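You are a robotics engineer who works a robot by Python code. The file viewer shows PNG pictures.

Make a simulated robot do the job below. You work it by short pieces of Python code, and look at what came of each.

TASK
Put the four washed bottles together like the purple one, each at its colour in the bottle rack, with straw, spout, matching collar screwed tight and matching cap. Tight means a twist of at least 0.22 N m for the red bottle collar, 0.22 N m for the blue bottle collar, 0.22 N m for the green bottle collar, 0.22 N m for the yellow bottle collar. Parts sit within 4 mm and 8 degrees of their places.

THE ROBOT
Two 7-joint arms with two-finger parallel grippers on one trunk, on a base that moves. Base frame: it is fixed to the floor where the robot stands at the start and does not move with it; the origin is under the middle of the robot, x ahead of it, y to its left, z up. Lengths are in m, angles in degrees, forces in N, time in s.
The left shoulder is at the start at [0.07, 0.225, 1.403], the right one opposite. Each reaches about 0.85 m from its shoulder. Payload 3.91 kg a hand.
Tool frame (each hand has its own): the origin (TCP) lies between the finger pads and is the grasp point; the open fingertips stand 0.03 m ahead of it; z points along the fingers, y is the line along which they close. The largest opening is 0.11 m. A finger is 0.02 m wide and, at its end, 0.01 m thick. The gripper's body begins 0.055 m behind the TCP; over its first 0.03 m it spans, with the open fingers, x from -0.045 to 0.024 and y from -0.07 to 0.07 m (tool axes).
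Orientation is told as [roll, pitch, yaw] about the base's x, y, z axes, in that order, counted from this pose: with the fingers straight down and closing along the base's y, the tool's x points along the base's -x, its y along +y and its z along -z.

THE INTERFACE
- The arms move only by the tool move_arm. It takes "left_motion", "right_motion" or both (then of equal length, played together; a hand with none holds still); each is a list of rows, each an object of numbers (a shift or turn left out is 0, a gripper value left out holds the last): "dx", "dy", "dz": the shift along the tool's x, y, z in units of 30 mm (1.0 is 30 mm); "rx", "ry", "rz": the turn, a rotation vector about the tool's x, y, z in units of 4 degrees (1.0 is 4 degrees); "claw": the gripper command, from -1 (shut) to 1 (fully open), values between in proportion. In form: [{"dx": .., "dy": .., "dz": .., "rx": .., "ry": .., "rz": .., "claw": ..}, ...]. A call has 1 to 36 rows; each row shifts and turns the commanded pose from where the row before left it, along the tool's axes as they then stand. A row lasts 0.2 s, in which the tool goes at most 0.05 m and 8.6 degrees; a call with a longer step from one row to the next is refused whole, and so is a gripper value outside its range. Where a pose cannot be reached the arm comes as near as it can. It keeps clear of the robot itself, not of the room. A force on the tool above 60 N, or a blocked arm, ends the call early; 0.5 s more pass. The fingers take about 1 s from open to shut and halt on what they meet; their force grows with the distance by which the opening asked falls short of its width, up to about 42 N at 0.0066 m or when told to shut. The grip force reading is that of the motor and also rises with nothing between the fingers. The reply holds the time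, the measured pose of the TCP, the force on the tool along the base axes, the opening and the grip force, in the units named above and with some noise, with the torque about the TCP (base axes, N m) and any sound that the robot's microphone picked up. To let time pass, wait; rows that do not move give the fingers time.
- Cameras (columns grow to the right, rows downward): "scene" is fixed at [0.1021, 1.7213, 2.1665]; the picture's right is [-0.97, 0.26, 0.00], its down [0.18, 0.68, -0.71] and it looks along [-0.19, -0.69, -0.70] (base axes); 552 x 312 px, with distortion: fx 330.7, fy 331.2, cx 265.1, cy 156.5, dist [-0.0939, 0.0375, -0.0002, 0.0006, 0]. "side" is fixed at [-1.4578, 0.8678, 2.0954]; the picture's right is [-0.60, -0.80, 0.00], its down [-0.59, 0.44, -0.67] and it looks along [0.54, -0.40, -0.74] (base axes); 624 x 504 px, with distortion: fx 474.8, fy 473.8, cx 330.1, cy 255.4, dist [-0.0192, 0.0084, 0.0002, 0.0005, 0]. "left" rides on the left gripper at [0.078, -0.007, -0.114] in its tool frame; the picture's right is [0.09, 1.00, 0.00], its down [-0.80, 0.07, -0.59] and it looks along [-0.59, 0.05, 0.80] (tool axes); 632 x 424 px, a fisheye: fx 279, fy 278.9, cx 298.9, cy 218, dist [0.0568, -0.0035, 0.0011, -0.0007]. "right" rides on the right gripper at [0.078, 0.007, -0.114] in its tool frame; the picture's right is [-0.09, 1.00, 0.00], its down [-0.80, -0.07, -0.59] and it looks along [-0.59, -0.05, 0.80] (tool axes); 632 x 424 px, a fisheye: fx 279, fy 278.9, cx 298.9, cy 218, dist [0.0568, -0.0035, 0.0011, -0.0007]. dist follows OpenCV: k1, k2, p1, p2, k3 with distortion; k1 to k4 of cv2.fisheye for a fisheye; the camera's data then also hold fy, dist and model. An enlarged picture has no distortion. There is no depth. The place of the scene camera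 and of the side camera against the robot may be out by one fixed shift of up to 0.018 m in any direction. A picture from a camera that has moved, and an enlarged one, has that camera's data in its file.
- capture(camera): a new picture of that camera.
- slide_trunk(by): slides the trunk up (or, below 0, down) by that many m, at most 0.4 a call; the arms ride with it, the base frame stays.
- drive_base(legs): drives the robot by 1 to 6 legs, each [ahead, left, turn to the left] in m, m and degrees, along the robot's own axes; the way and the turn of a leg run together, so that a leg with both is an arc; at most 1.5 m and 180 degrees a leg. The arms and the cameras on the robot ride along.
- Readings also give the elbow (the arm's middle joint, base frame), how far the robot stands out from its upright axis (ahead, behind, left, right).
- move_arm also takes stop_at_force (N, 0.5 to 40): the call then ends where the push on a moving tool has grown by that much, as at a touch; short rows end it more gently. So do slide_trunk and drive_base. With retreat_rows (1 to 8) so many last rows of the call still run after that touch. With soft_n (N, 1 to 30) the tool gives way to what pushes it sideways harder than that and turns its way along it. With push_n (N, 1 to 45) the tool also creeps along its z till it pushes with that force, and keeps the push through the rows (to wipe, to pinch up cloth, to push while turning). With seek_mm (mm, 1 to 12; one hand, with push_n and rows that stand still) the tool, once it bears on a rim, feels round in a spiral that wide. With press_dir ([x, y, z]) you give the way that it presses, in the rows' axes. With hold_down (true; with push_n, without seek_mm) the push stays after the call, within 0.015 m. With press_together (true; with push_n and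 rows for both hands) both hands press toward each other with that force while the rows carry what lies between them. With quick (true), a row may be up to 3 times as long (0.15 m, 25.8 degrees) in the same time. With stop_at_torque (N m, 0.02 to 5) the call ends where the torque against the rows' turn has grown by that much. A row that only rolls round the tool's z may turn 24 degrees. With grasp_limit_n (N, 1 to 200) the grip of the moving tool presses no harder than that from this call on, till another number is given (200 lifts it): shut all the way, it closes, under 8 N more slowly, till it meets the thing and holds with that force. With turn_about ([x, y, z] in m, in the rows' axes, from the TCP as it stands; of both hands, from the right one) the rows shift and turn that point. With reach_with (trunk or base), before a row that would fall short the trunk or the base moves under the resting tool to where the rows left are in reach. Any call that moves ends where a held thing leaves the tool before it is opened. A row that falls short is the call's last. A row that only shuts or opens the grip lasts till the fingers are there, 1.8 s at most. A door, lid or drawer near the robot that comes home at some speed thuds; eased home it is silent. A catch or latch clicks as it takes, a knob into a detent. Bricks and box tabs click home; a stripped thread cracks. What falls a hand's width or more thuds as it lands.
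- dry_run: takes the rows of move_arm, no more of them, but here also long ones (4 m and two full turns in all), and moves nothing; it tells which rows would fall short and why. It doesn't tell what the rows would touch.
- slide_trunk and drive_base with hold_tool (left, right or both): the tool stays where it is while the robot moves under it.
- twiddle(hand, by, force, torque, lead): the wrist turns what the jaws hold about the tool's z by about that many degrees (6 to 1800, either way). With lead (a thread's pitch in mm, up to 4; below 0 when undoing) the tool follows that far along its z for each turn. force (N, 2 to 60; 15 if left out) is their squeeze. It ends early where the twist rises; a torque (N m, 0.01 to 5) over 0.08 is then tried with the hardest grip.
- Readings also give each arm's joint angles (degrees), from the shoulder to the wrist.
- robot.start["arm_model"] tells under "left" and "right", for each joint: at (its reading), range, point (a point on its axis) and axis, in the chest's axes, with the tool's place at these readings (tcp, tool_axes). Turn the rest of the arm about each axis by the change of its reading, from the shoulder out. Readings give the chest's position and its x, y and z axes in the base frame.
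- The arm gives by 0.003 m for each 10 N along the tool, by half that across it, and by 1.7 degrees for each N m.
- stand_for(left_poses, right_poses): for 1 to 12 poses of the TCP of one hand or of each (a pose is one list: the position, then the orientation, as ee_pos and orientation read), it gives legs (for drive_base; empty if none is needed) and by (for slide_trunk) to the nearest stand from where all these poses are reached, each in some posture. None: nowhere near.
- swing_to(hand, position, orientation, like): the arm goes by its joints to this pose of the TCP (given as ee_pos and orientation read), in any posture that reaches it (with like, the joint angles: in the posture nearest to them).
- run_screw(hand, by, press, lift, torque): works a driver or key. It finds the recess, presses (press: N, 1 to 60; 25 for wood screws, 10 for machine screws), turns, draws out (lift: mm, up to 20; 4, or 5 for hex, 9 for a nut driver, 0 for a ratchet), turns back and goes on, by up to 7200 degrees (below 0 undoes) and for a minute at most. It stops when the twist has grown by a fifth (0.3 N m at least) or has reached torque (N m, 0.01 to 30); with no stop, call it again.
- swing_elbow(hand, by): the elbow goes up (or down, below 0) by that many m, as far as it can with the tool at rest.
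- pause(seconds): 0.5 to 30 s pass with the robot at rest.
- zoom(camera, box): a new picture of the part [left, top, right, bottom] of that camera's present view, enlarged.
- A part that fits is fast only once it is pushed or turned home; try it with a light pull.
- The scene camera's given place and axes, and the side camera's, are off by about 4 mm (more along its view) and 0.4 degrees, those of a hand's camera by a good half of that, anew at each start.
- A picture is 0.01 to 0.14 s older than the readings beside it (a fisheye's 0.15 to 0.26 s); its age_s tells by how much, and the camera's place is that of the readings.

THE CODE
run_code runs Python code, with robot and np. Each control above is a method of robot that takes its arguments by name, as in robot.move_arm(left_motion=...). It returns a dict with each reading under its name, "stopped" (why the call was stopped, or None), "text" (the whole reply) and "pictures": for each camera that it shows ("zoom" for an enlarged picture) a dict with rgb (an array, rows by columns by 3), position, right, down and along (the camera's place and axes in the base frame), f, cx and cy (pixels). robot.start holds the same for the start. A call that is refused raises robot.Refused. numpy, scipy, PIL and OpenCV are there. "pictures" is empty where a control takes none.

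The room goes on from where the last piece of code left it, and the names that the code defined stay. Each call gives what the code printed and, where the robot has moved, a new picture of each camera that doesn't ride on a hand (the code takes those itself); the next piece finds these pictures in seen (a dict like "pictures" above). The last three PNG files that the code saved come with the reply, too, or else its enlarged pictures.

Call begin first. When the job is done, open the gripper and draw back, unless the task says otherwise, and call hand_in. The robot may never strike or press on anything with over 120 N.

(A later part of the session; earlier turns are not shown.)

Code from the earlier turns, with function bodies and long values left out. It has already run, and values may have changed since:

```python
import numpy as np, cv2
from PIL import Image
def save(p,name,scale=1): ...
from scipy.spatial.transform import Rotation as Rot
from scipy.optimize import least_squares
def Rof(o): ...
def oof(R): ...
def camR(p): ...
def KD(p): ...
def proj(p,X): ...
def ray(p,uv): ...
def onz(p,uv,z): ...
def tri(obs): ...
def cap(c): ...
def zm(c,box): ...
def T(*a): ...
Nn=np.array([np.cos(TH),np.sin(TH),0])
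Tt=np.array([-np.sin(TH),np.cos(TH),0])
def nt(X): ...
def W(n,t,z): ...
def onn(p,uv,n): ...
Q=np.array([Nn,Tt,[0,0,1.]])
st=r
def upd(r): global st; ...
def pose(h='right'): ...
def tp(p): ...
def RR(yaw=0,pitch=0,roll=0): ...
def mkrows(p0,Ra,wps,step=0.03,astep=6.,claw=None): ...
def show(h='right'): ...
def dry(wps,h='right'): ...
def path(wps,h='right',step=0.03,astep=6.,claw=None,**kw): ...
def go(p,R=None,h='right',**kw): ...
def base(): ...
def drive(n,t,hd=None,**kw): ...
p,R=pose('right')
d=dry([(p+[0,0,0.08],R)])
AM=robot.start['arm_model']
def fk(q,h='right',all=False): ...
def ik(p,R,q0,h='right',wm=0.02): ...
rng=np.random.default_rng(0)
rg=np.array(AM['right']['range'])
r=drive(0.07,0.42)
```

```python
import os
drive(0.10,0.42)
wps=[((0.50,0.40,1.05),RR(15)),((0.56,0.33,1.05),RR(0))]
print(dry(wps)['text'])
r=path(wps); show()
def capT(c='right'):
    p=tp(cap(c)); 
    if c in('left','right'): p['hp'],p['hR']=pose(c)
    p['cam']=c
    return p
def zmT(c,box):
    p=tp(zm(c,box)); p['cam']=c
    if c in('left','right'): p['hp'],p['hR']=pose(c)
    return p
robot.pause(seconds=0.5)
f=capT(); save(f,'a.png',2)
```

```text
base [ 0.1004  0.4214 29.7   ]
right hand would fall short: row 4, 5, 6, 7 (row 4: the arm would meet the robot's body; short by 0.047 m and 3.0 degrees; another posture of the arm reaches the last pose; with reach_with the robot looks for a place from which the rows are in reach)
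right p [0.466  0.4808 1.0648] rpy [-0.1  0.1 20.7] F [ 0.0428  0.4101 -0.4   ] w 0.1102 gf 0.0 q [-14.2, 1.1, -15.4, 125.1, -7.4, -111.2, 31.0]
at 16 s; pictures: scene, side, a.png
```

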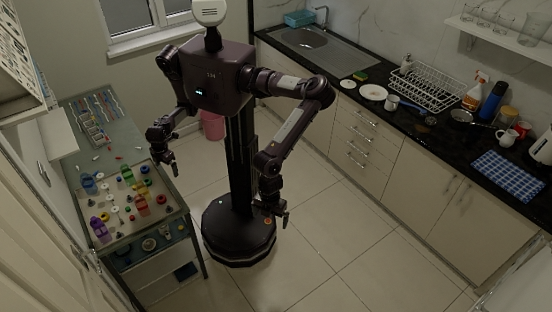

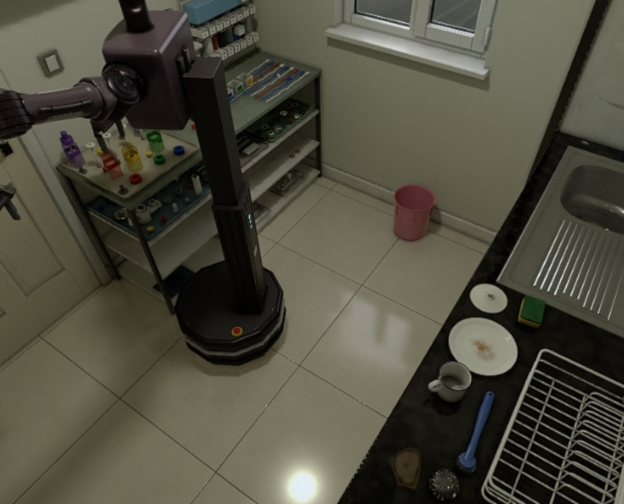

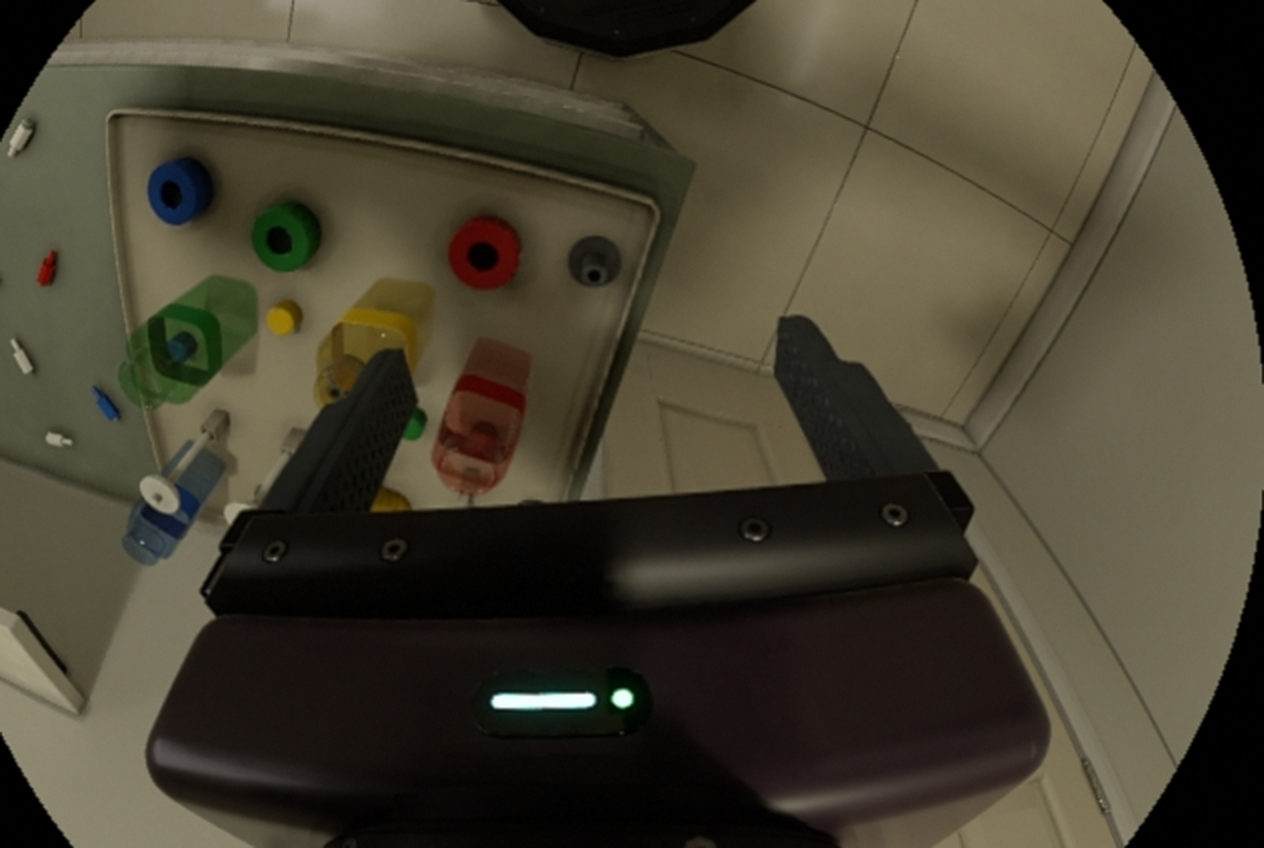

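```python
def path(wps,h='right',step=0.03,astep=6.,claw=None,check=True,**kw):
    p0,Ra=pose(h); rows=mkrows(p0,Ra,wps,step,astep,claw)
    if check:
        d=dry(wps,h)
        if any('fall short' in k for k in d): raise RuntimeError(d['text'])
    for i in range(0,len(rows),36):
        r=upd(robot.move_arm(**{h+'_motion':rows[i:i+36]},**kw))
        if r['stopped']: break
    e=np.linalg.norm(pose(h)[0]-np.array(wps[-1][0]))
    if e>0.004 and not r['stopped']: print('OFF by',round(e,4), r['text'][:300])
    return r
drive(-0.01,0.45)
wps=[((0.55,0.43,1.05),RR(15)),((0.58,0.33,1.05),RR(0))]
print(dry(wps))
r=path(wps); show()
upd(robot.pause(seconds=0.5)); show()
f=capT(); save(f,'a.png',2)
```

```text
base [-0.0078  0.4519 29.7   ]
{'stopped': None, 'text': "right hand would fall short: row 1, 2, 3, 4, 5, 6, 7, 8 (row 1: the arm would meet the robot's body; short by 0.021 m and 1.0 degrees; another posture of the arm reaches the last pose; with reach_with the robot looks for a place from which the rows are in reach)", 'right hand would fall short': "row 1, 2, 3, 4, 5, 6, 7, 8 (row 1: the arm would meet the robot's body; short by 0.021 m and 1.0 degrees; another posture of the arm reaches the last pose; with reach_with the robot looks for a place from which the rows are in reach)", 'pictures': {}}
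Traceback (most recent call last):
  File "code10", line 16, in <module>
    r=path(wps); show()
  File "code10", line 6, in path
    if any('fall short' in k for k in d): raise RuntimeError(d['text'])
                                          ^^^^^^^^^^^^^^^^^^^^^^^^^^^^^
RuntimeError: right hand would fall short: row 1, 2, 3, 4, 5, 6, 7, 8 (row 1: the arm would meet the robot's body; short by 0.021 m and 1.0 degrees; another posture of the arm reaches the last pose; with reach_with the robot looks for a place from which the rows are in reach)
at 18 s; pictures: scene, side
```

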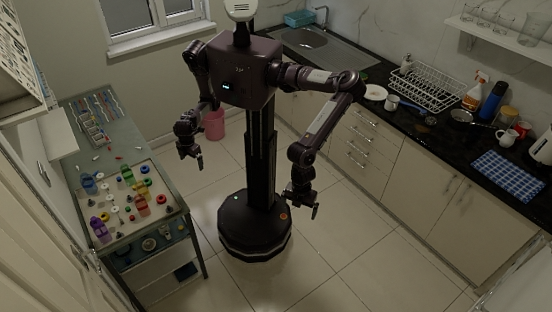

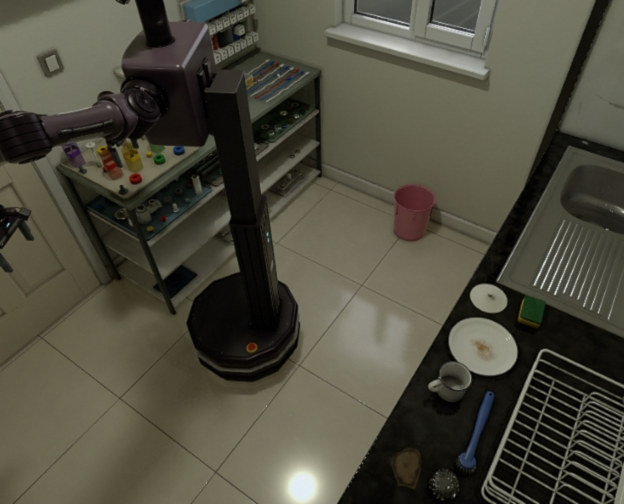

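```python
qA=np.array([99,46,-118,104,-67,1,146.])
for z in (-0.2,-0.3,-0.4,-0.5,-0.6):
    print('z',z)
    for y in (-0.42,-0.3,-0.2,-0.05):
        s=''
        for x in (0.3,0.4,0.5,0.6,0.68):
            q,e,m=ik(np.array([x,y,z]),RR(40),qA)
            s+=f' | {x}: '+(f'{m:.2f} q7={q[6]-0:.0f} q5={q[4]:.0f}' if e<0.002 else '--              ')
        print(y,s)
```

```text
z -0.2
-0.42  | 0.3: --               | 0.4: --               | 0.5: 0.95 q7=73 q5=-80 | 0.6: 0.94 q7=63 q5=-76 | 0.68: --              
-0.3  | 0.3: --               | 0.4: 0.96 q7=102 q5=-81 | 0.5: 0.90 q7=94 q5=-74 | 0.6: 0.91 q7=83 q5=-72 | 0.68: --              
-0.2  | 0.3: 1.00 q7=134 q5=-75 | 0.4: 0.85 q7=121 q5=-72 | 0.5: 0.87 q7=110 q5=-69 | 0.6: 0.90 q7=96 q5=-69 | 0.68: --              
-0.05  | 0.3: 0.84 q7=160 q5=-62 | 0.4: 0.80 q7=143 q5=-63 | 0.5: 0.84 q7=127 q5=-64 | 0.6: 0.90 q7=109 q5=-67 | 0.68: --              
z -0.3
-0.42  | 0.3: 0.76 q7=82 q5=-55 | 0.4: 0.97 q7=75 q5=-81 | 0.5: 0.88 q7=72 q5=-74 | 0.6: 0.86 q7=63 q5=-72 | 0.68: --              
-0.3  | 0.3: 0.99 q7=104 q5=-83 | 0.4: 0.89 q7=99 q5=-75 | 0.5: 0.84 q7=92 q5=-71 | 0.6: 0.85 q7=82 q5=-70 | 0.68: --              
-0.2  | 0.3: 0.93 q7=130 q5=-72 | 0.4: 0.83 q7=119 q5=-69 | 0.5: 0.83 q7=108 q5=-67 | 0.6: 0.84 q7=94 q5=-68 | 0.68: --              
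-0.05  | 0.3: 0.80 q7=157 q5=-62 | 0.4: 0.81 q7=140 q5=-62 | 0.5: 0.82 q7=124 q5=-64 | 0.6: 0.85 q7=106 q5=-67 | 0.68: --              
z -0.4
-0.42  | 0.3: 0.66 q7=74 q5=-55 | 0.4: 0.81 q7=71 q5=-68 | 0.5: 0.80 q7=68 q5=-67 | 0.6: 0.80 q7=58 q5=-66 | 0.68: --              
-0.3  | 0.3: 0.82 q7=94 q5=-69 | 0.4: 0.81 q7=92 q5=-68 | 0.5: 0.79 q7=87 q5=-66 | 0.6: 0.79 q7=75 q5=-67 | 0.68: --              
-0.2  | 0.3: 0.81 q7=119 q5=-68 | 0.4: 0.78 q7=111 q5=-66 | 0.5: 0.78 q7=101 q5=-65 | 0.6: 0.79 q7=87 q5=-66 | 0.68: --              
-0.05  | 0.3: 0.82 q7=148 q5=-63 | 0.4: 0.80 q7=132 q5=-63 | 0.5: 0.79 q7=116 q5=-64 | 0.6: 0.82 q7=97 q5=-67 | 0.68: --              
z -0.5
-0.42  | 0.3: 0.60 q7=63 q5=-50 | 0.4: 0.68 q7=63 q5=-58 | 0.5: 0.72 q7=59 q5=-60 | 0.6: 1.00 q7=82 q5=-38 | 0.68: --              
-0.3  | 0.3: 0.67 q7=81 q5=-56 | 0.4: 0.71 q7=81 q5=-60 | 0.5: 0.73 q7=76 q5=-61 | 0.6: 0.80 q7=70 q5=-58 | 0.68: --              
-0.2  | 0.3: 0.73 q7=101 q5=-61 | 0.4: 0.73 q7=97 q5=-61 | 0.5: 0.74 q7=88 q5=-62 | 0.6: 0.78 q7=77 q5=-60 | 0.68: --              
-0.05  | 0.3: 0.76 q7=129 q5=-64 | 0.4: 0.75 q7=116 q5=-63 | 0.5: 0.77 q7=100 q5=-64 | 0.6: --               | 0.68: --              
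z -0.6
-0.42  | 0.3: 0.50 q7=52 q5=-42 | 0.4: 0.59 q7=50 q5=-50 | 0.5: 0.65 q7=49 q5=-51 | 0.6: --               | 0.68: --              
-0.3  | 0.3: 0.54 q7=62 q5=-46 | 0.4: 0.62 q7=64 q5=-52 | 0.5: 0.67 q7=53 q5=-56 | 0.6: --               | 0.68: --              
-0.2  | 0.3: 0.60 q7=72 q5=-51 | 0.4: 0.66 q7=73 q5=-55 | 0.5: 0.57 q7=19 q5=-46 | 0.6: --               | 0.68: --              
-0.05  | 0.3: 0.60 q7=50 q5=-44 | 0.4: 0.62 q7=44 q5=-48 | 0.5: 0.74 q7=30 q5=-41 | 0.6: --               | 0.68: --
at 18 s; pictures: none, as the robot has not moved
```

```python
drive(-0.2,0.45)
def chest():
    c=Q@np.array(st['chest position']); A=Q@np.array(st['chest axes']).T
    return c,A
c,A=chest(); print(c,A)
def ikT(p,R,q0=None,h='right'):
    c,A=chest()
    if q0 is None: q0=np.array(st[h+'_joint angles'])
    return ik(A.T@(np.array(p)-c),A.T@R,q0,h)
P=np.array([0.36,0.33,1.07]);Rr=RR(10)
q,e,m=ikT(P,Rr,qA);print(q,e,m)
r=upd(robot.swing_to(hand='right',position=list(map(float,Q.T@P)),orientation=list(map(float,oof(Q.T@Rr))),like=list(map(float,q))))
show();print(r['text'])
```

```text
base [-0.2038  0.446  29.9   ]
[-0.2018  0.4528  1.4405] [[ 0.8696 -0.4939  0.0001]
 [ 0.4939  0.8696  0.0026]
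 [-0.0014 -0.0023  1.    ]]
[  87.7245   69.8592 -107.6061   98.5623  -70.6568   -3.6004  137.7959] 8.58498773917351e-06 0.8411528072286988
right p [0.3594 0.3287 1.0681] rpy [-0.1  0.2  9.8] F [-0.8716 -0.6405 -2.1   ] w 0.1102 gf 0.0 q [87.4, 70.8, -107.3, 99.8, -70.7, -4.2, 138.1]
time_s: 24.6
left_ee_pos: [-0.3889, 0.9627, 1.1347]
left_orientation: [0.0, 0.1, 49.6]
left_wrist_force: [-1.4, 0.4, -1.3]
left_torque: [0.02, 0.0, 0.02]
left_grip_width: 0.1098
left_gripper_force: 0.0
left_joint angles: [-41.9, 119.0, 16.3, 101.2, -57.3, 15.5, 120.5]
left_elbow: [-0.5911, 0.8069, 1.5414]
right_ee_pos: [0.2253, 0.4318, 1.0681]
right_orientation: [-0.1, 0.2, 29.8]
right_wrist_force: [-0.6, -0.9, -2.1]
right_torque: [0.03, -0.02, -0.03]
right_grip_width: 0.1102
right_gripper_force: 0.0
right_joint angles: [87.4, 70.8, -107.3, 99.8, -70.7, -4.2, 138.1]
right_elbow: [0.1617, 0.1667, 1.4291]
trunk travel left (down, up): [-0.937, 0.003]
robot x, y, heading: [-0.344, 0.3495, 49.9]
stands out: [0.488, 0.265, 0.56, 0.571]
chest position: [-0.3398, 0.3545, 1.441]
chest axes: [[0.6484, 0.7613, -0.0036], [-0.7613, 0.6484, -0.0002], [0.0022, 0.0029, 1.0]]
at 25 s; pictures: scene, side
```

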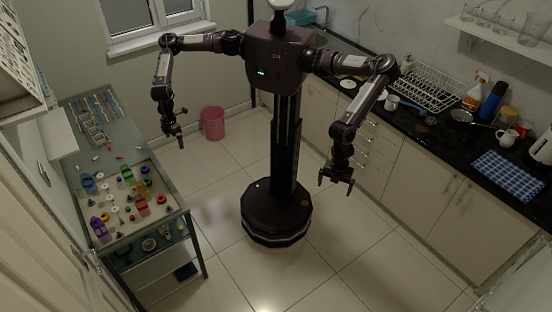

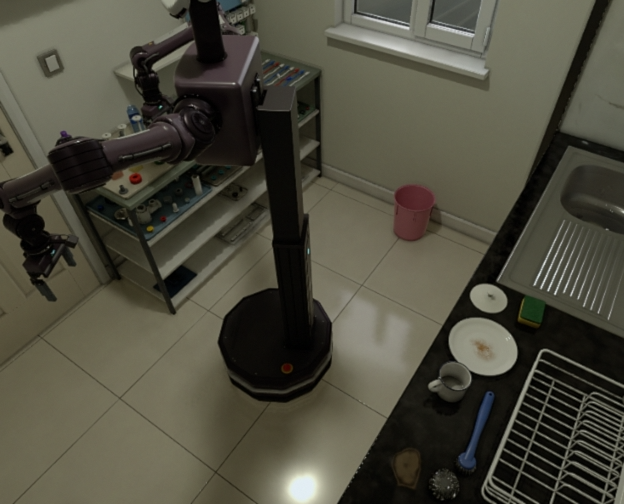

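```python
drive(0.07,0.47)
r=go((0.62,0.33,1.05),RR(0)); 
upd(robot.pause(seconds=0.5)); show()
f=capT(); save(f,'a.png',2)
def ortho(p,c,half=0.05,px=800,grid=0.01,marks=(),lab=True):
    # view from above: up = +n, left = +t
    if np.isscalar(half): half=(half,half)
    s=2*half[1]/px; H=int(round(2*half[0]/s))
    u,v=np.meshgrid(np.arange(px),np.arange(H))
    X=np.stack([c[0]+half[0]-(v+.5)*s,c[1]+half[1]-(u+.5)*s,np.full(u.shape,c[2])],-1).reshape(-1,3)
    if 'dist' in p: uv=proj(p,X)
    else:
        cc=(X-p['position'])@camR(p).T; uv=cc[:,:2]/cc[:,2:]*p['f']+[p['cx'],p['cy']]
    uv=uv.reshape(H,px,2).astype(np.float32)
    im=cv2.remap(p['rgb'],uv[...,0],uv[...,1],cv2.INTER_CUBIC)
    return im
def bright(im,g=0.7): return (255*(im/255.)**g).astype(np.uint8)
def look(X,size,c='right'):
    f=capT(c); u=proj(f,X)[0]; hw=size/np.linalg.norm(np.array(X)-f['position'])*f['f']
    H,Wd=f['rgb'].shape[:2]
    hh=hw*H/Wd if c not in('left','right') else hw
    box=[max(0,u[0]-hw),max(0,u[1]-hh),min(Wd,u[0]+hw),min(H,u[1]+hh)]
    return zmT(c,box)
z=look((0.66,0.33,0.82),0.2); save(z,'b.png',2); print(z['rgb'].shape,z['f'],z['cx'],z['cy'])
```

```text
base [ 0.0734  0.4682 29.8   ]
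right p [0.6181 0.3322 1.049 ] rpy [ 0.2  0.  -0.3] F [ 0.2391 -0.5127 -0.2   ] w 0.1102 gf 0.1 q [84.5, 74.9, -107.6, 102.7, -67.6, -6.3, 146.6]
(632, 632, 3) 421.8 313.6 480.9
at 30 s; pictures: scene, side, a.png, b.png
```

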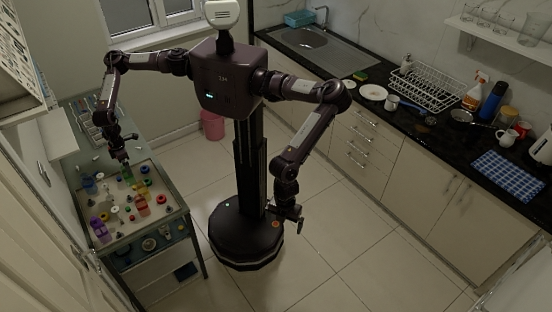

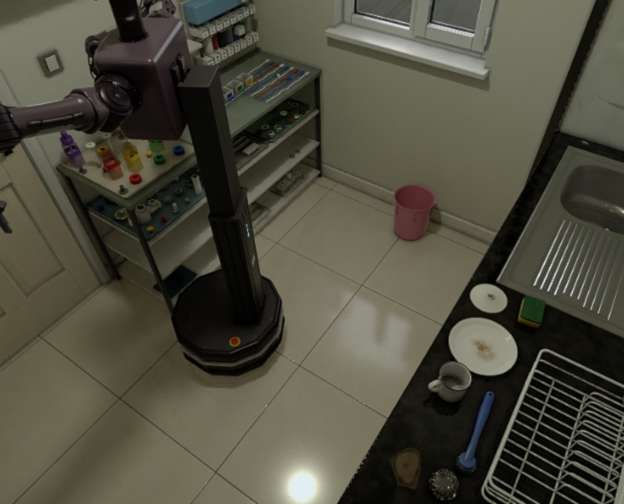

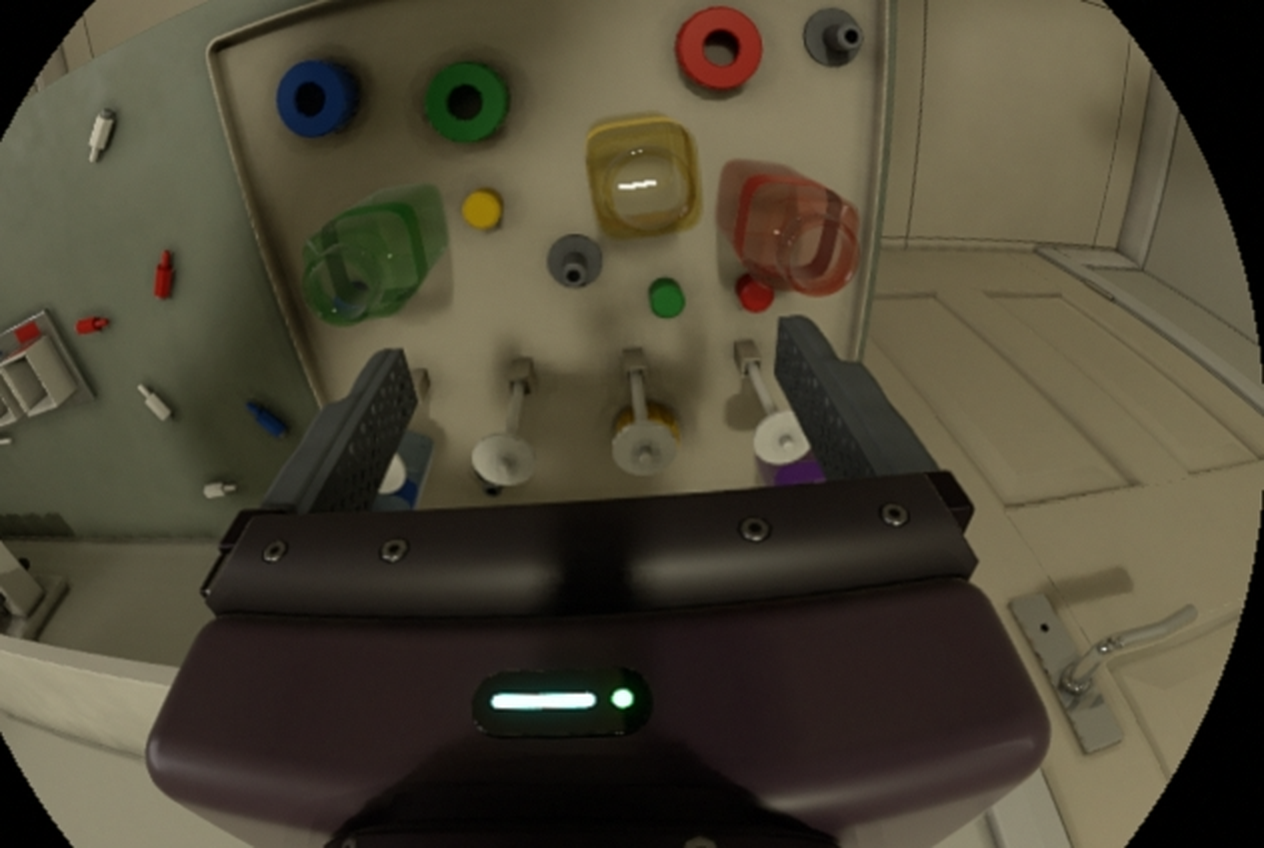

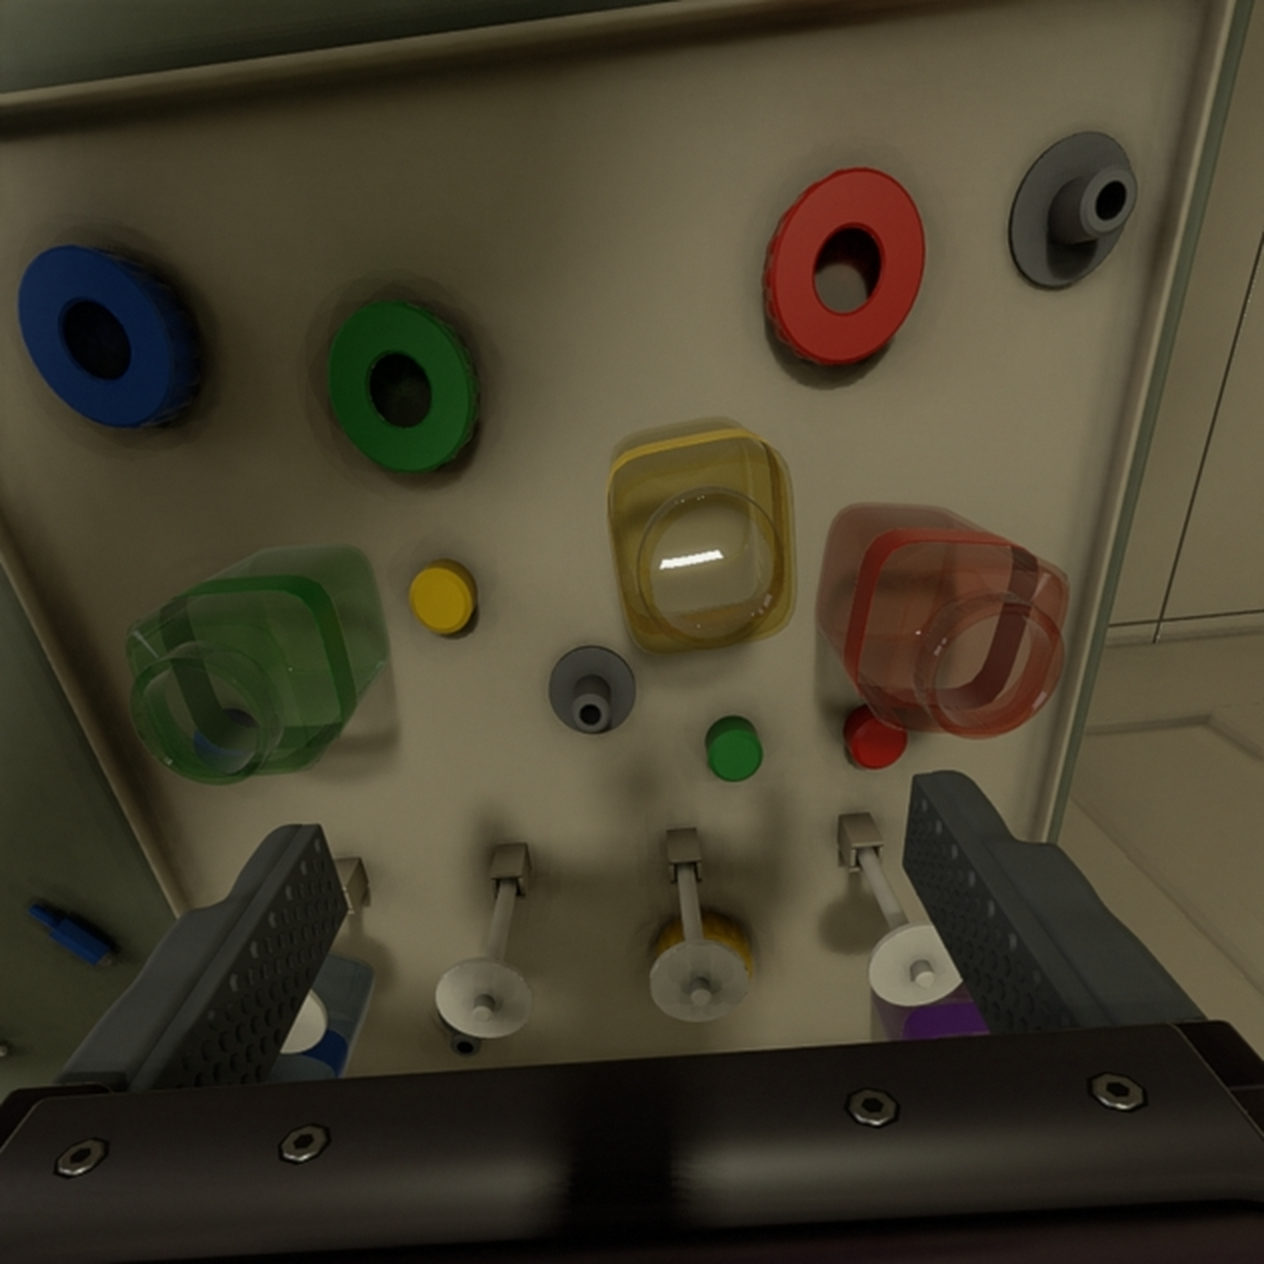

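```python
print(onz(z,np.array([[97,338],[400,390],[846,268],[1110,199],[590,713],[440,598],[734,753],[878,743],[465,1046]])/2,0.826))
FE={'bcol':(0.515,0.167,0.822),'gcol':(0.540,0.262,0.822),'rcol':(0.524,0.413,0.822),'sp1':(0.515,0.491,0.829),'sp3':(0.655,0.315,0.829),'ycap':(0.615,0.262,0.82),'gcap':(0.675,0.37,0.82)}
def visible(f,X):
    u=proj(f,X)[0]
    return 25<u[0]<607 and 12<u[1]<235 and np.hypot(u[0]-299,u[1]-218)<300
CAL=[]
def grab(FE,size=0.035):
    upd(robot.pause(seconds=0.6)); f=capT(); out={'full':f}
    for k,X in FE.items():
        if visible(f,X):
            try: out[k]=look(X,size)
            except Exception as e: print(k,e)
    return out
CAL.append(grab(FE))
for p,R in [((0.56,0.30,1.03),RR(0)),((0.58,0.42,1.03),RR(0)),((0.58,0.36,1.04),RR(60)),((0.58,0.36,1.04),RR(120)),((0.58,0.36,1.04),RR(180)),((0.58,0.36,1.04),RR(240))]:
    go(p,R,astep=8); CAL.append(grab(FE)); show(); print(list(CAL[-1]))
```

```text
[[0.5248 0.1709 0.826 ]
 [0.5471 0.2639 0.826 ]
 [0.5291 0.4086 0.826 ]
 [0.5202 0.4858 0.826 ]
 [0.661  0.3136 0.826 ]
 [0.612  0.2627 0.826 ]
 [0.6835 0.3717 0.826 ]
 [0.6846 0.4315 0.826 ]
 [0.8355 0.2258 0.826 ]]
right p [0.5601 0.3001 1.0308] rpy [ 0.  -0.1  0.4] F [-0.0086 -0.3161  0.5   ] w 0.1102 gf 0.0 q [80.0, 84.2, -108.9, 113.0, -63.3, -11.8, 145.5]
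['full', 'bcol', 'gcol', 'rcol', 'sp1', 'sp3', 'ycap', 'gcap']
right p [0.5815 0.4194 1.0288] rpy [-0.1  0.  -0.2] F [-0.1112 -0.598  -0.3   ] w 0.1102 gf 0.0 q [83.3, 61.5, -109.1, 105.2, -66.5, -9.6, 162.2]
['full', 'bcol', 'gcol', 'rcol', 'sp1', 'sp3', 'ycap', 'gcap']
right p [0.5786 0.362  1.0403] rpy [ 0.1  0.  60.1] F [ 1.1107  0.1278 -0.2   ] w 0.1102 gf 0.1 q [86.4, 72.0, -113.9, 109.0, -64.2, -9.7, 94.6]
['full', 'gcol', 'rcol', 'sp1', 'sp3', 'ycap', 'gcap']
right p [0.5802 0.3585 1.0401] rpy [  0.    0.3 119.9] F [0.3676 0.7176 0.3   ] w 0.1102 gf 0.1 q [91.1, 71.7, -119.2, 109.3, -63.0, -8.9, 35.4]
['full', 'gcol', 'rcol', 'sp1', 'sp3', 'ycap', 'gcap']
right p [0.5797 0.3605 1.0402] rpy [  0.   -0.1 179.9] F [ 0.4958  0.7773 -0.8   ] w 0.1102 gf 0.1 q [93.3, 71.0, -121.7, 109.2, -62.3, -8.0, -24.4]
['full', 'bcol', 'gcol', 'rcol', 'sp1', 'sp3', 'ycap', 'gcap']
right p [0.5795 0.3601 1.0398] rpy [   0.1    0.2 -120. ] F [-0.1026 -0.2819  0.    ] w 0.1102 gf 0.1 q [96.1, 71.3, -124.1, 110.1, -62.2, -7.8, -84.0]
['full', 'bcol', 'gcol', 'rcol', 'sp1', 'sp3', 'ycap', 'gcap']
at 46 s; pictures: scene, side, 175_zoom.png, 177_zoom.png, 179_zoom.png
```

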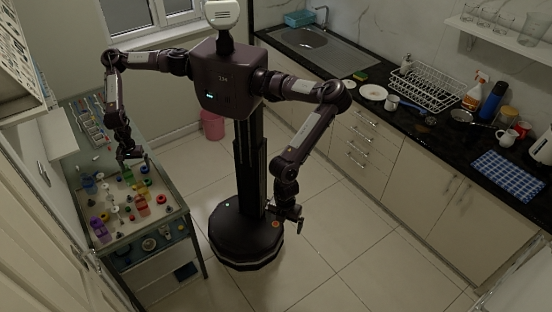

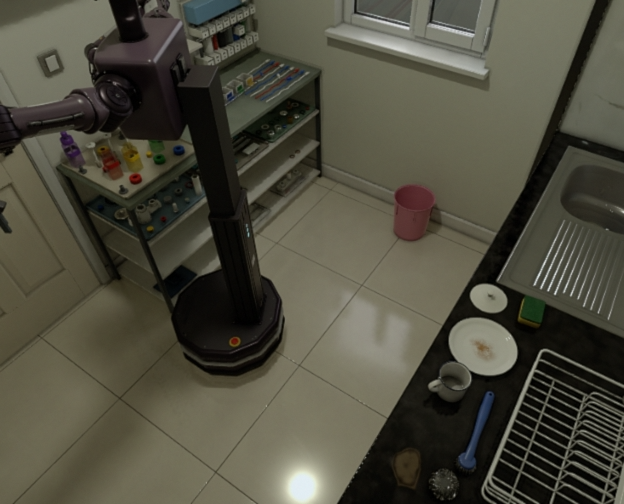

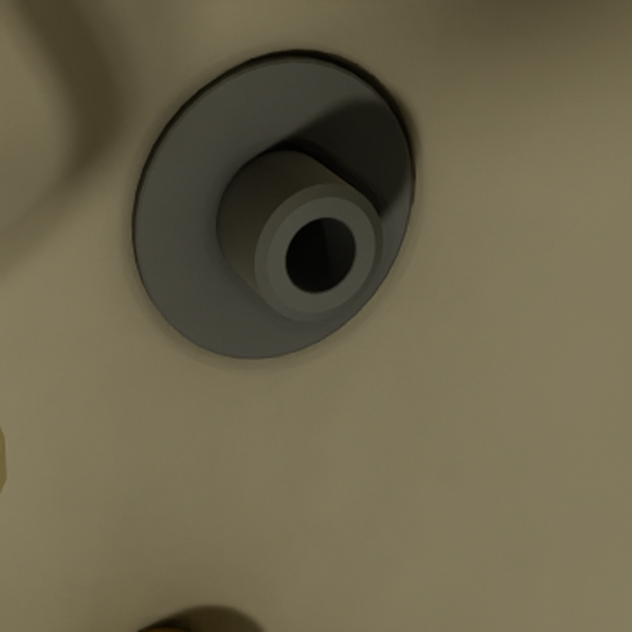

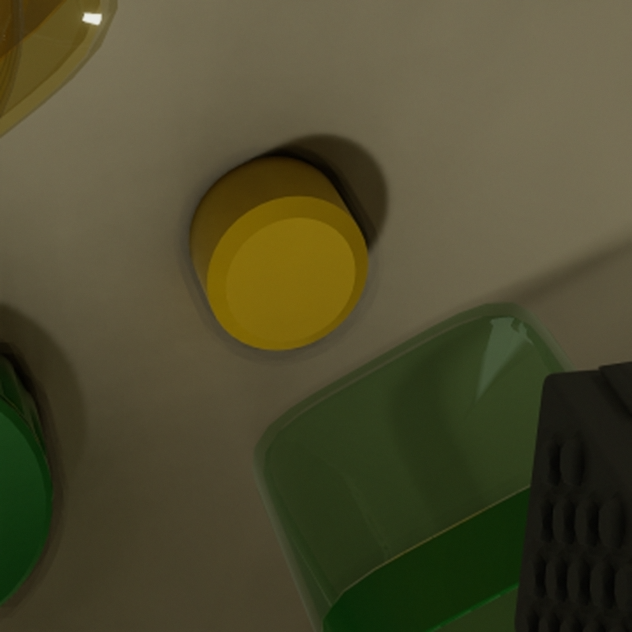

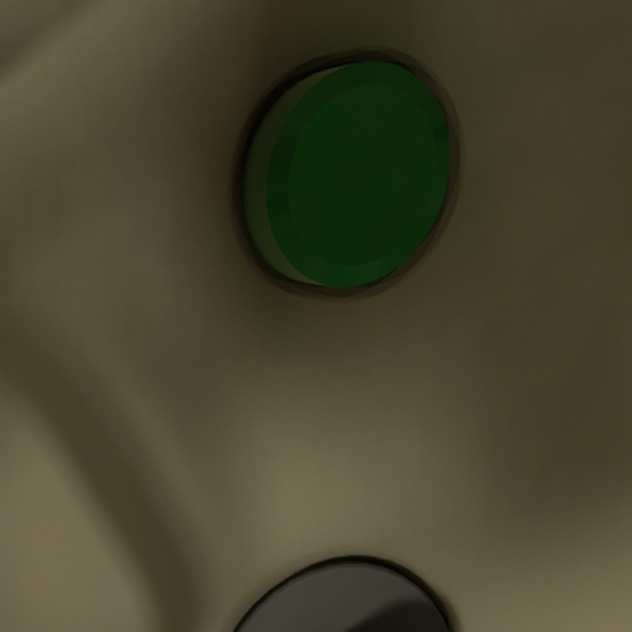

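```python
from scipy.ndimage import map_coordinates, gaussian_filter
from scipy.signal import fftconvolve
def findcirc(p,c,rs,search=0.012,sign=0,arc=None,res=0.0002,clip=0.03):
    """circle on the horizontal plane z=c[2]; sign +1: brighter outside. returns centre, r, score, debug image"""
    half=search+max(rs)+0.003; px=int(2*half/res); s=2*half/px
    im=ortho(p,c,half,px); g=np.log(im.astype(float)+8)
    g=gaussian_filter(g,(1.0,1.0,0)); gy,gx=np.gradient(g,axis=(0,1))
    an=np.linspace(0,2*np.pi,120,endpoint=False)
    if arc is not None: an=np.radians(np.linspace(arc[0],arc[1],100))
    ca,sa=np.cos(an),np.sin(an)   # angle from +n toward +t
    def val(G):
        if sign: return np.tanh(sign*G.mean(-1)/clip)
        return np.tanh(np.sqrt((G**2).mean(-1))/clip)
    best=(-9,)
    m=int(search/s); c0=px//2
    for r in rs:
        acc=np.zeros((2*m+1,2*m+1))
        for a,b in zip(ca[::2],sa[::2]):
            dv=int(round(-a*r/s)); du=int(round(-b*r/s))
            sl=(slice(c0+dv-m,c0+dv+m+1),slice(c0+du-m,c0+du+m+1))
            acc+=val(-a*gy[sl]-b*gx[sl])
        i=np.unravel_index(acc.argmax(),acc.shape)
        if acc[i]>best[0]: best=(acc[i],c0+i[0]-m,c0+i[1]-m,r/s)
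    sc=best[0]/len(ca[::2]); v,u,r=best[1:]
    for it in range(2):
        dr=np.arange(-3,3.01,0.25); rr=r+dr[None,:]
        V=v-ca[:,None]*rr; U=u-sa[:,None]*rr
        G=np.stack([-ca[:,None]*map_coordinates(gy[...,k],[V,U],order=1)-sa[:,None]*map_coordinates(gx[...,k],[V,U],order=1) for k in range(3)],-1)
        G=sign*G.mean(-1) if sign else np.sqrt((G**2).mean(-1))
        j=G.argmax(1); w=np.tanh(np.maximum(G.max(1),0)/clip); ii=np.arange(len(an))
        Ve,Ue=V[ii,j],U[ii,j]
        so=least_squares(lambda x:w*(np.hypot(Ve-x[0],Ue-x[1])-x[2]),[v,u,r],loss='cauchy',f_scale=0.5); v,u,r=so.x
    X=np.array([c[0]+half-(v+.5)*s,c[1]+half-(u+.5)*s,c[2]])
    dbg=cv2.resize(bright(im,0.6),(300,300)); k=300/px
    for a in np.linspace(0,2*np.pi,24,endpoint=False): cv2.circle(dbg,(int((u+.5+r*np.cos(a))*k),int((v+.5+r*np.sin(a))*k)),1,(255,0,255),-1)
    return X,r*s,sc,dbg
def sheet(ims,name,cols=6,size=None):
    if size: ims=[cv2.resize(i,(size,int(size*i.shape[0]/i.shape[1]))) for i in ims]
    H=max(i.shape[0] for i in ims);Wd=max(i.shape[1] for i in ims)
    rows=(len(ims)+cols-1)//cols; S=np.zeros((rows*H,min(cols,len(ims))*Wd,3),np.uint8)
    for k,i in enumerate(ims): S[k//cols*H:k//cols*H+i.shape[0],k%cols*Wd:k%cols*Wd+i.shape[1]]=i
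    Image.fromarray(S).save(name)
FE2={'bcol':(0.5248,0.1709,0.824),'gcol':(0.5471,0.2639,0.824),'rcol':(0.5291,0.4086,0.824),'sp1':(0.5202,0.4858,0.83),'sp3':(0.660,0.3136,0.83)}
OBS=[];ims=[]
for i,v in enumerate(CAL):
    for k,X in FE2.items():
        if k in v:
            rs=np.arange(0.0032,0.0046,0.0002) if k[0]=='s' else np.arange(0.0085,0.0106,0.0002)
            Xc,rr,sc,dbg=findcirc(v[k],X,rs,sign=1 if k[0]=='s' else 0)
            print(i,k,Xc,round(rr,5),round(sc,2)); OBS.append((i,k,Xc,rr,sc)); cv2.putText(dbg,f'{i}{k}',(5,25),0,0.9,(255,255,255),2); ims.append(dbg)
sheet(ims,'a.png',7,200)
```

```text
0 bcol [0.5256 0.1699 0.824 ] 0.01015 1.0
0 gcol [0.5476 0.2636 0.824 ] 0.01023 1.0
0 rcol [0.5298 0.4095 0.824 ] 0.01022 1.0
0 sp1 [0.5208 0.4843 0.83  ] 0.00433 1.0
0 sp3 [0.6602 0.314  0.83  ] 0.00434 1.0
1 bcol [0.5232 0.1693 0.824 ] 0.01014 1.0
1 gcol [0.5453 0.2628 0.824 ] 0.01028 1.0
1 rcol [0.5274 0.4083 0.824 ] 0.01014 1.0
1 sp1 [0.519  0.4833 0.83  ] 0.00431 1.0
1 sp3 [0.6583 0.3132 0.83  ] 0.00433 1.0
2 bcol [0.5224 0.1753 0.824 ] 0.01031 1.0
2 gcol [0.5443 0.2692 0.824 ] 0.01008 1.0
2 rcol [0.5266 0.4148 0.824 ] 0.01029 1.0
2 sp1 [0.518  0.4888 0.83  ] 0.00432 1.0
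2 sp3 [0.6569 0.3187 0.83  ] 0.00431 1.0
3 gcol [0.5501 0.2644 0.824 ] 0.01026 1.0
3 rcol [0.5323 0.41   0.824 ] 0.01015 1.0
3 sp1 [0.5233 0.4841 0.83  ] 0.00324 0.85
3 sp3 [0.6627 0.315  0.83  ] 0.00434 1.0
4 gcol [0.5542 0.2668 0.824 ] 0.01017 1.0
4 rcol [0.5366 0.4124 0.824 ] 0.01016 1.0
4 sp1 [0.5272 0.4879 0.83  ] 0.00429 1.0
4 sp3 [0.6658 0.3171 0.83  ] 0.00435 1.0
5 bcol [0.5308 0.1784 0.824 ] 0.01026 1.0
5 gcol [0.5529 0.2717 0.824 ] 0.01014 1.0
5 rcol [0.535  0.4174 0.824 ] 0.0102 1.0
5 sp1 [0.525  0.4924 0.83  ] 0.00432 1.0
5 sp3 [0.6642 0.3217 0.83  ] 0.00435 1.0
6 bcol [0.5275 0.1795 0.824 ] 0.01029 1.0
6 gcol [0.5497 0.2731 0.824 ] 0.01008 1.0
6 rcol [0.532  0.4186 0.824 ] 0.01024 1.0
6 sp1 [0.5222 0.4928 0.83  ] 0.00433 1.0
6 sp3 [0.6612 0.3224 0.83  ] 0.00433 1.0
at 46 s; pictures: a.png
```

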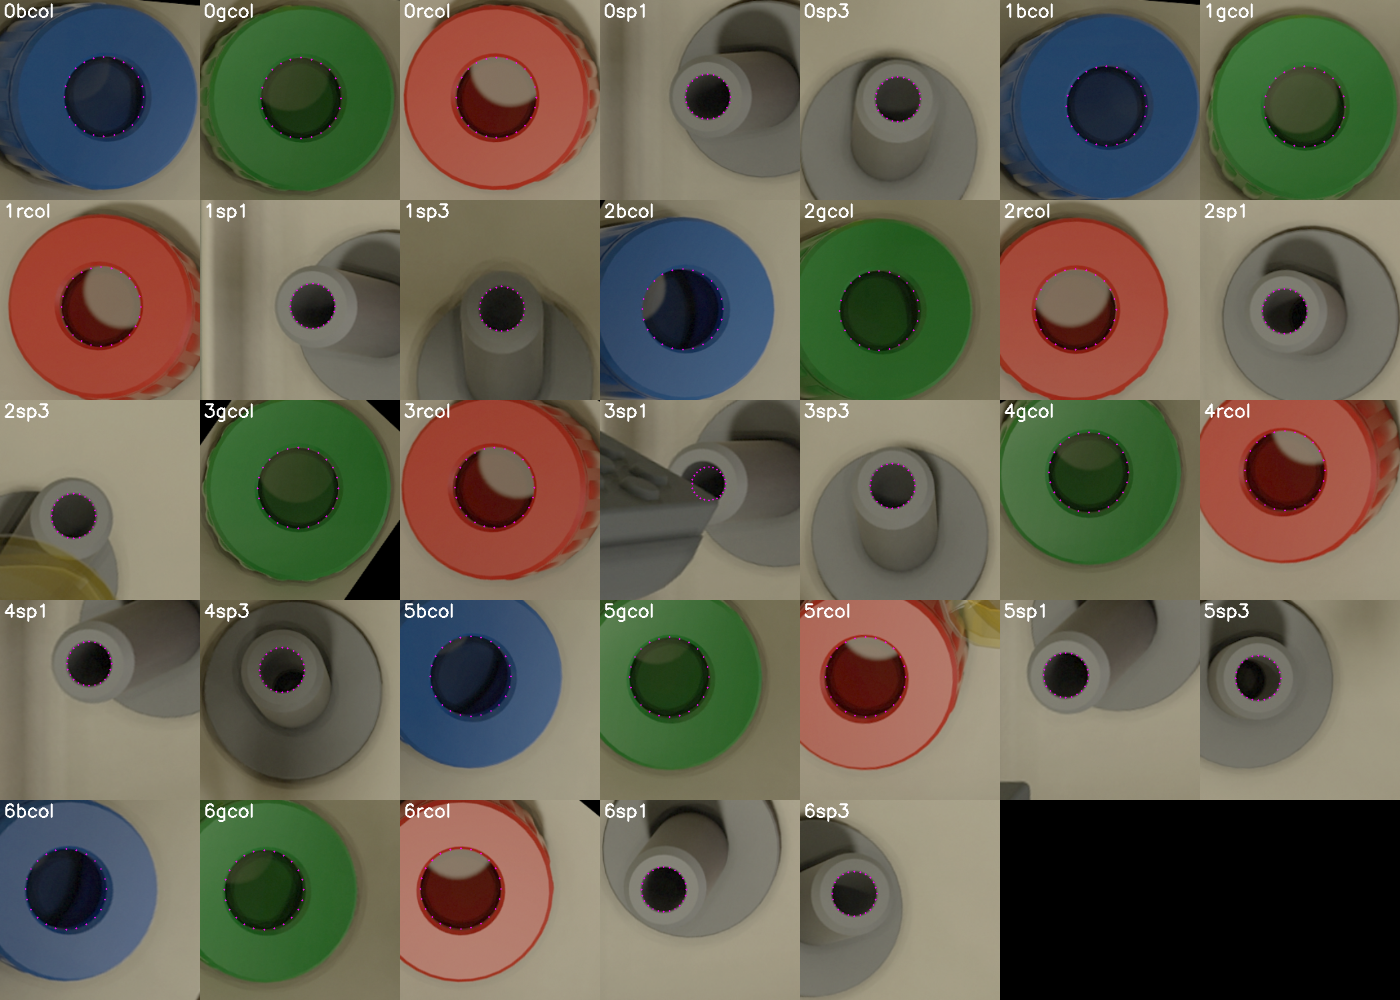

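```python
FE3={k:(v[0]+0.002,v[1]+0.004,v[2]) for k,v in FE2.items()}
n0=len(CAL)
for p,R in [((0.58,0.36,1.04),RR(120)),((0.56,0.33,1.10),RR(20)),((0.50,0.33,1.03),RR(10,-20)),((0.57,0.33,1.04),RR(10,15)),((0.55,0.30,1.04),RR(10,0,20)),((0.55,0.38,1.04),RR(10,0,-15)),((0.53,0.30,0.99),RR(10)),((0.53,0.45,0.99),RR(20))]:
    try:
        go(p,R,astep=8); CAL.append(grab(FE3)); show()
    except RuntimeError as e: print(p,e)
for i,v in enumerate(CAL):
    if i<n0: continue
    for k,X in FE3.items():
        if k in v:
            rs=np.arange(0.0040,0.0046,0.0002) if k[0]=='s' else np.arange(0.0098,0.0106,0.0002)
            Xc,rr,sc,dbg=findcirc(v[k],X,rs,sign=1 if k[0]=='s' else 0)
            OBS.append((i,k,Xc,rr,sc))
def fixcam(p,cal):
    q=dict(p); hR=p['hR']
    q['position']=p['position']+hR@cal[:3]
    D=hR@Rot.from_rotvec(cal[3:6]).as_matrix()@hR.T
    for k in('right','down','along'): q[k]=D@p[k]
    return q
keys=list(FE3); good=[o for o in OBS if o[4]>0.93]
uvs=[proj(CAL[i][k],X)[0] for i,k,X,_,_ in good]
def res(x):
    out=[]
    for (i,k,X,_,_),uv in zip(good,uvs):
        p=fixcam(CAL[i][k],x[:6]); F=x[6+3*keys.index(k):9+3*keys.index(k)]
        out+=list((onz(p,uv,F[2])-F)[:2]*1000)
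    return np.r_[out,x[:3]/0.003*0.5,x[3:6]/0.005*0.5]
x0=np.r_[np.zeros(6),np.array([FE3[k] for k in keys]).ravel()]
so=least_squares(res,x0,x_scale=0.001,loss='soft_l1'); print(so.x[:3],np.degrees(so.x[3:6])); print(dict(zip(keys,so.x[6:].reshape(-1,3))))
e=res(so.x)[:-6].reshape(-1,2)
for i in range(len(CAL)):
    m=[j for j,o in enumerate(good) if o[0]==i]; print(i,len(m),e[m].mean(0).round(2),e[m].std(0).round(2))
```

```text
right p [0.5812 0.36   1.0402] rpy [  0.1  -0.2 120.1] F [0.0428 0.4101 0.9   ] w 0.1102 gf 0.0 q [86.7, 72.4, -113.1, 109.1, -65.2, -9.2, 34.3]
right p [0.5581 0.3298 1.0994] rpy [ 0.  -0.1 20. ] F [-0.3672  0.4529  0.7   ] w 0.1102 gf 0.1 q [84.7, 83.8, -100.0, 119.5, -76.8, -8.0, 134.5]
right p [0.501  0.3305 1.0314] rpy [  0.  -19.9  10. ] F [ 0.0003  1.1705 -0.5   ] w 0.1102 gf 0.1 q [68.4, 92.3, -112.7, 133.3, -36.9, -42.6, 131.2]
right p [0.5706 0.3291 1.0392] rpy [-0.2 14.8 10.2] F [ 0.5469  0.333  -0.8   ] w 0.1102 gf 0.1 q [79.4, 70.3, -104.6, 98.5, -76.3, 3.6, 137.0]
right p [0.5477 0.2994 1.042 ] rpy [20.3  0.2 10. ] F [ 0.1278 -1.1107 -0.8   ] w 0.1102 gf 0.1 q [73.3, 95.9, -105.5, 112.6, -48.2, 6.9, 123.1]
OFF by 0.0046 time_s: 62.2
left_ee_pos: [-0.1401, 1.0792, 1.1338]
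left_orientation: [-0.1, 0.1, 49.7]
left_wrist_force: [0.1, 0.1, 0.4]
left_torque: [0.0, 0.01, -0.01]
left_grip_width: 0.1098
left_gripper_force: 0.1
left_joint angles: [-41.6, 118.7, 16.6, 101.4, -57.8, 15.3, 120.4]
left_elbow: [-0.3459, 0.9194, 1
right p [0.5526 0.3816 1.037 ] rpy [-15.2   0.    9.7] F [ 0.7262 -0.0515  0.2   ] w 0.1102 gf 0.0 q [82.0, 57.3, -109.3, 109.0, -81.3, -17.3, 163.7]
right p [0.5277 0.2988 0.991 ] rpy [-0.1 -0.2 10.1] F [-0.1793  0.3845  0.3   ] w 0.1102 gf 0.1 q [73.8, 83.2, -112.4, 114.2, -54.4, -16.9, 135.6]
right p [0.5314 0.4498 0.9884] rpy [ 0.1  0.  19.9] F [-0.342  -0.9397  0.9   ] w 0.1102 gf 0.1 q [76.1, 55.3, -110.0, 106.6, -61.2, -16.3, 148.3]
[ 0.0002  0.0013 -0.0007] [-0.2814  0.0881 -0.1491]
{'bcol': array([0.525 , 0.1641, 0.8054]), 'gcol': array([0.548 , 0.263 , 0.8053]), 'rcol': array([0.5289, 0.4172, 0.8055]), 'sp1': array([0.5194, 0.4951, 0.815 ]), 'sp3': array([0.6657, 0.3166, 0.8148])}
0 5 [-0.58 -0.53] [0.1  0.09]
1 5 [0.3  0.31] [0.13 0.1 ]
2 5 [-1.56 -0.06] [0.09 0.12]
3 3 [0.06 0.34] [0.07 0.1 ]
4 4 [0.65 0.03] [0.25 0.13]
5 5 [-0.43  0.46] [0.17 0.1 ]
6 5 [0.65 0.04] [0.1  0.16]
7 4 [-1.35 -1.22] [0.12 0.14]
8 5 [ 2.1  -0.17] [0.26 0.3 ]
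9 5 [0.64 0.14] [0.21 0.28]
10 5 [-0.59  0.44] [0.09 0.11]
11 5 [-0.64 -1.26] [0.26 0.47]
12 5 [0.56 0.4 ] [0.1  0.09]
13 5 [-0.35 -0.2 ] [0.15 0.13]
14 5 [0.61 0.41] [0.12 0.14]
at 68 s; pictures: scene, side, 286_zoom.png, 288_zoom.png, 290_zoom.png
```

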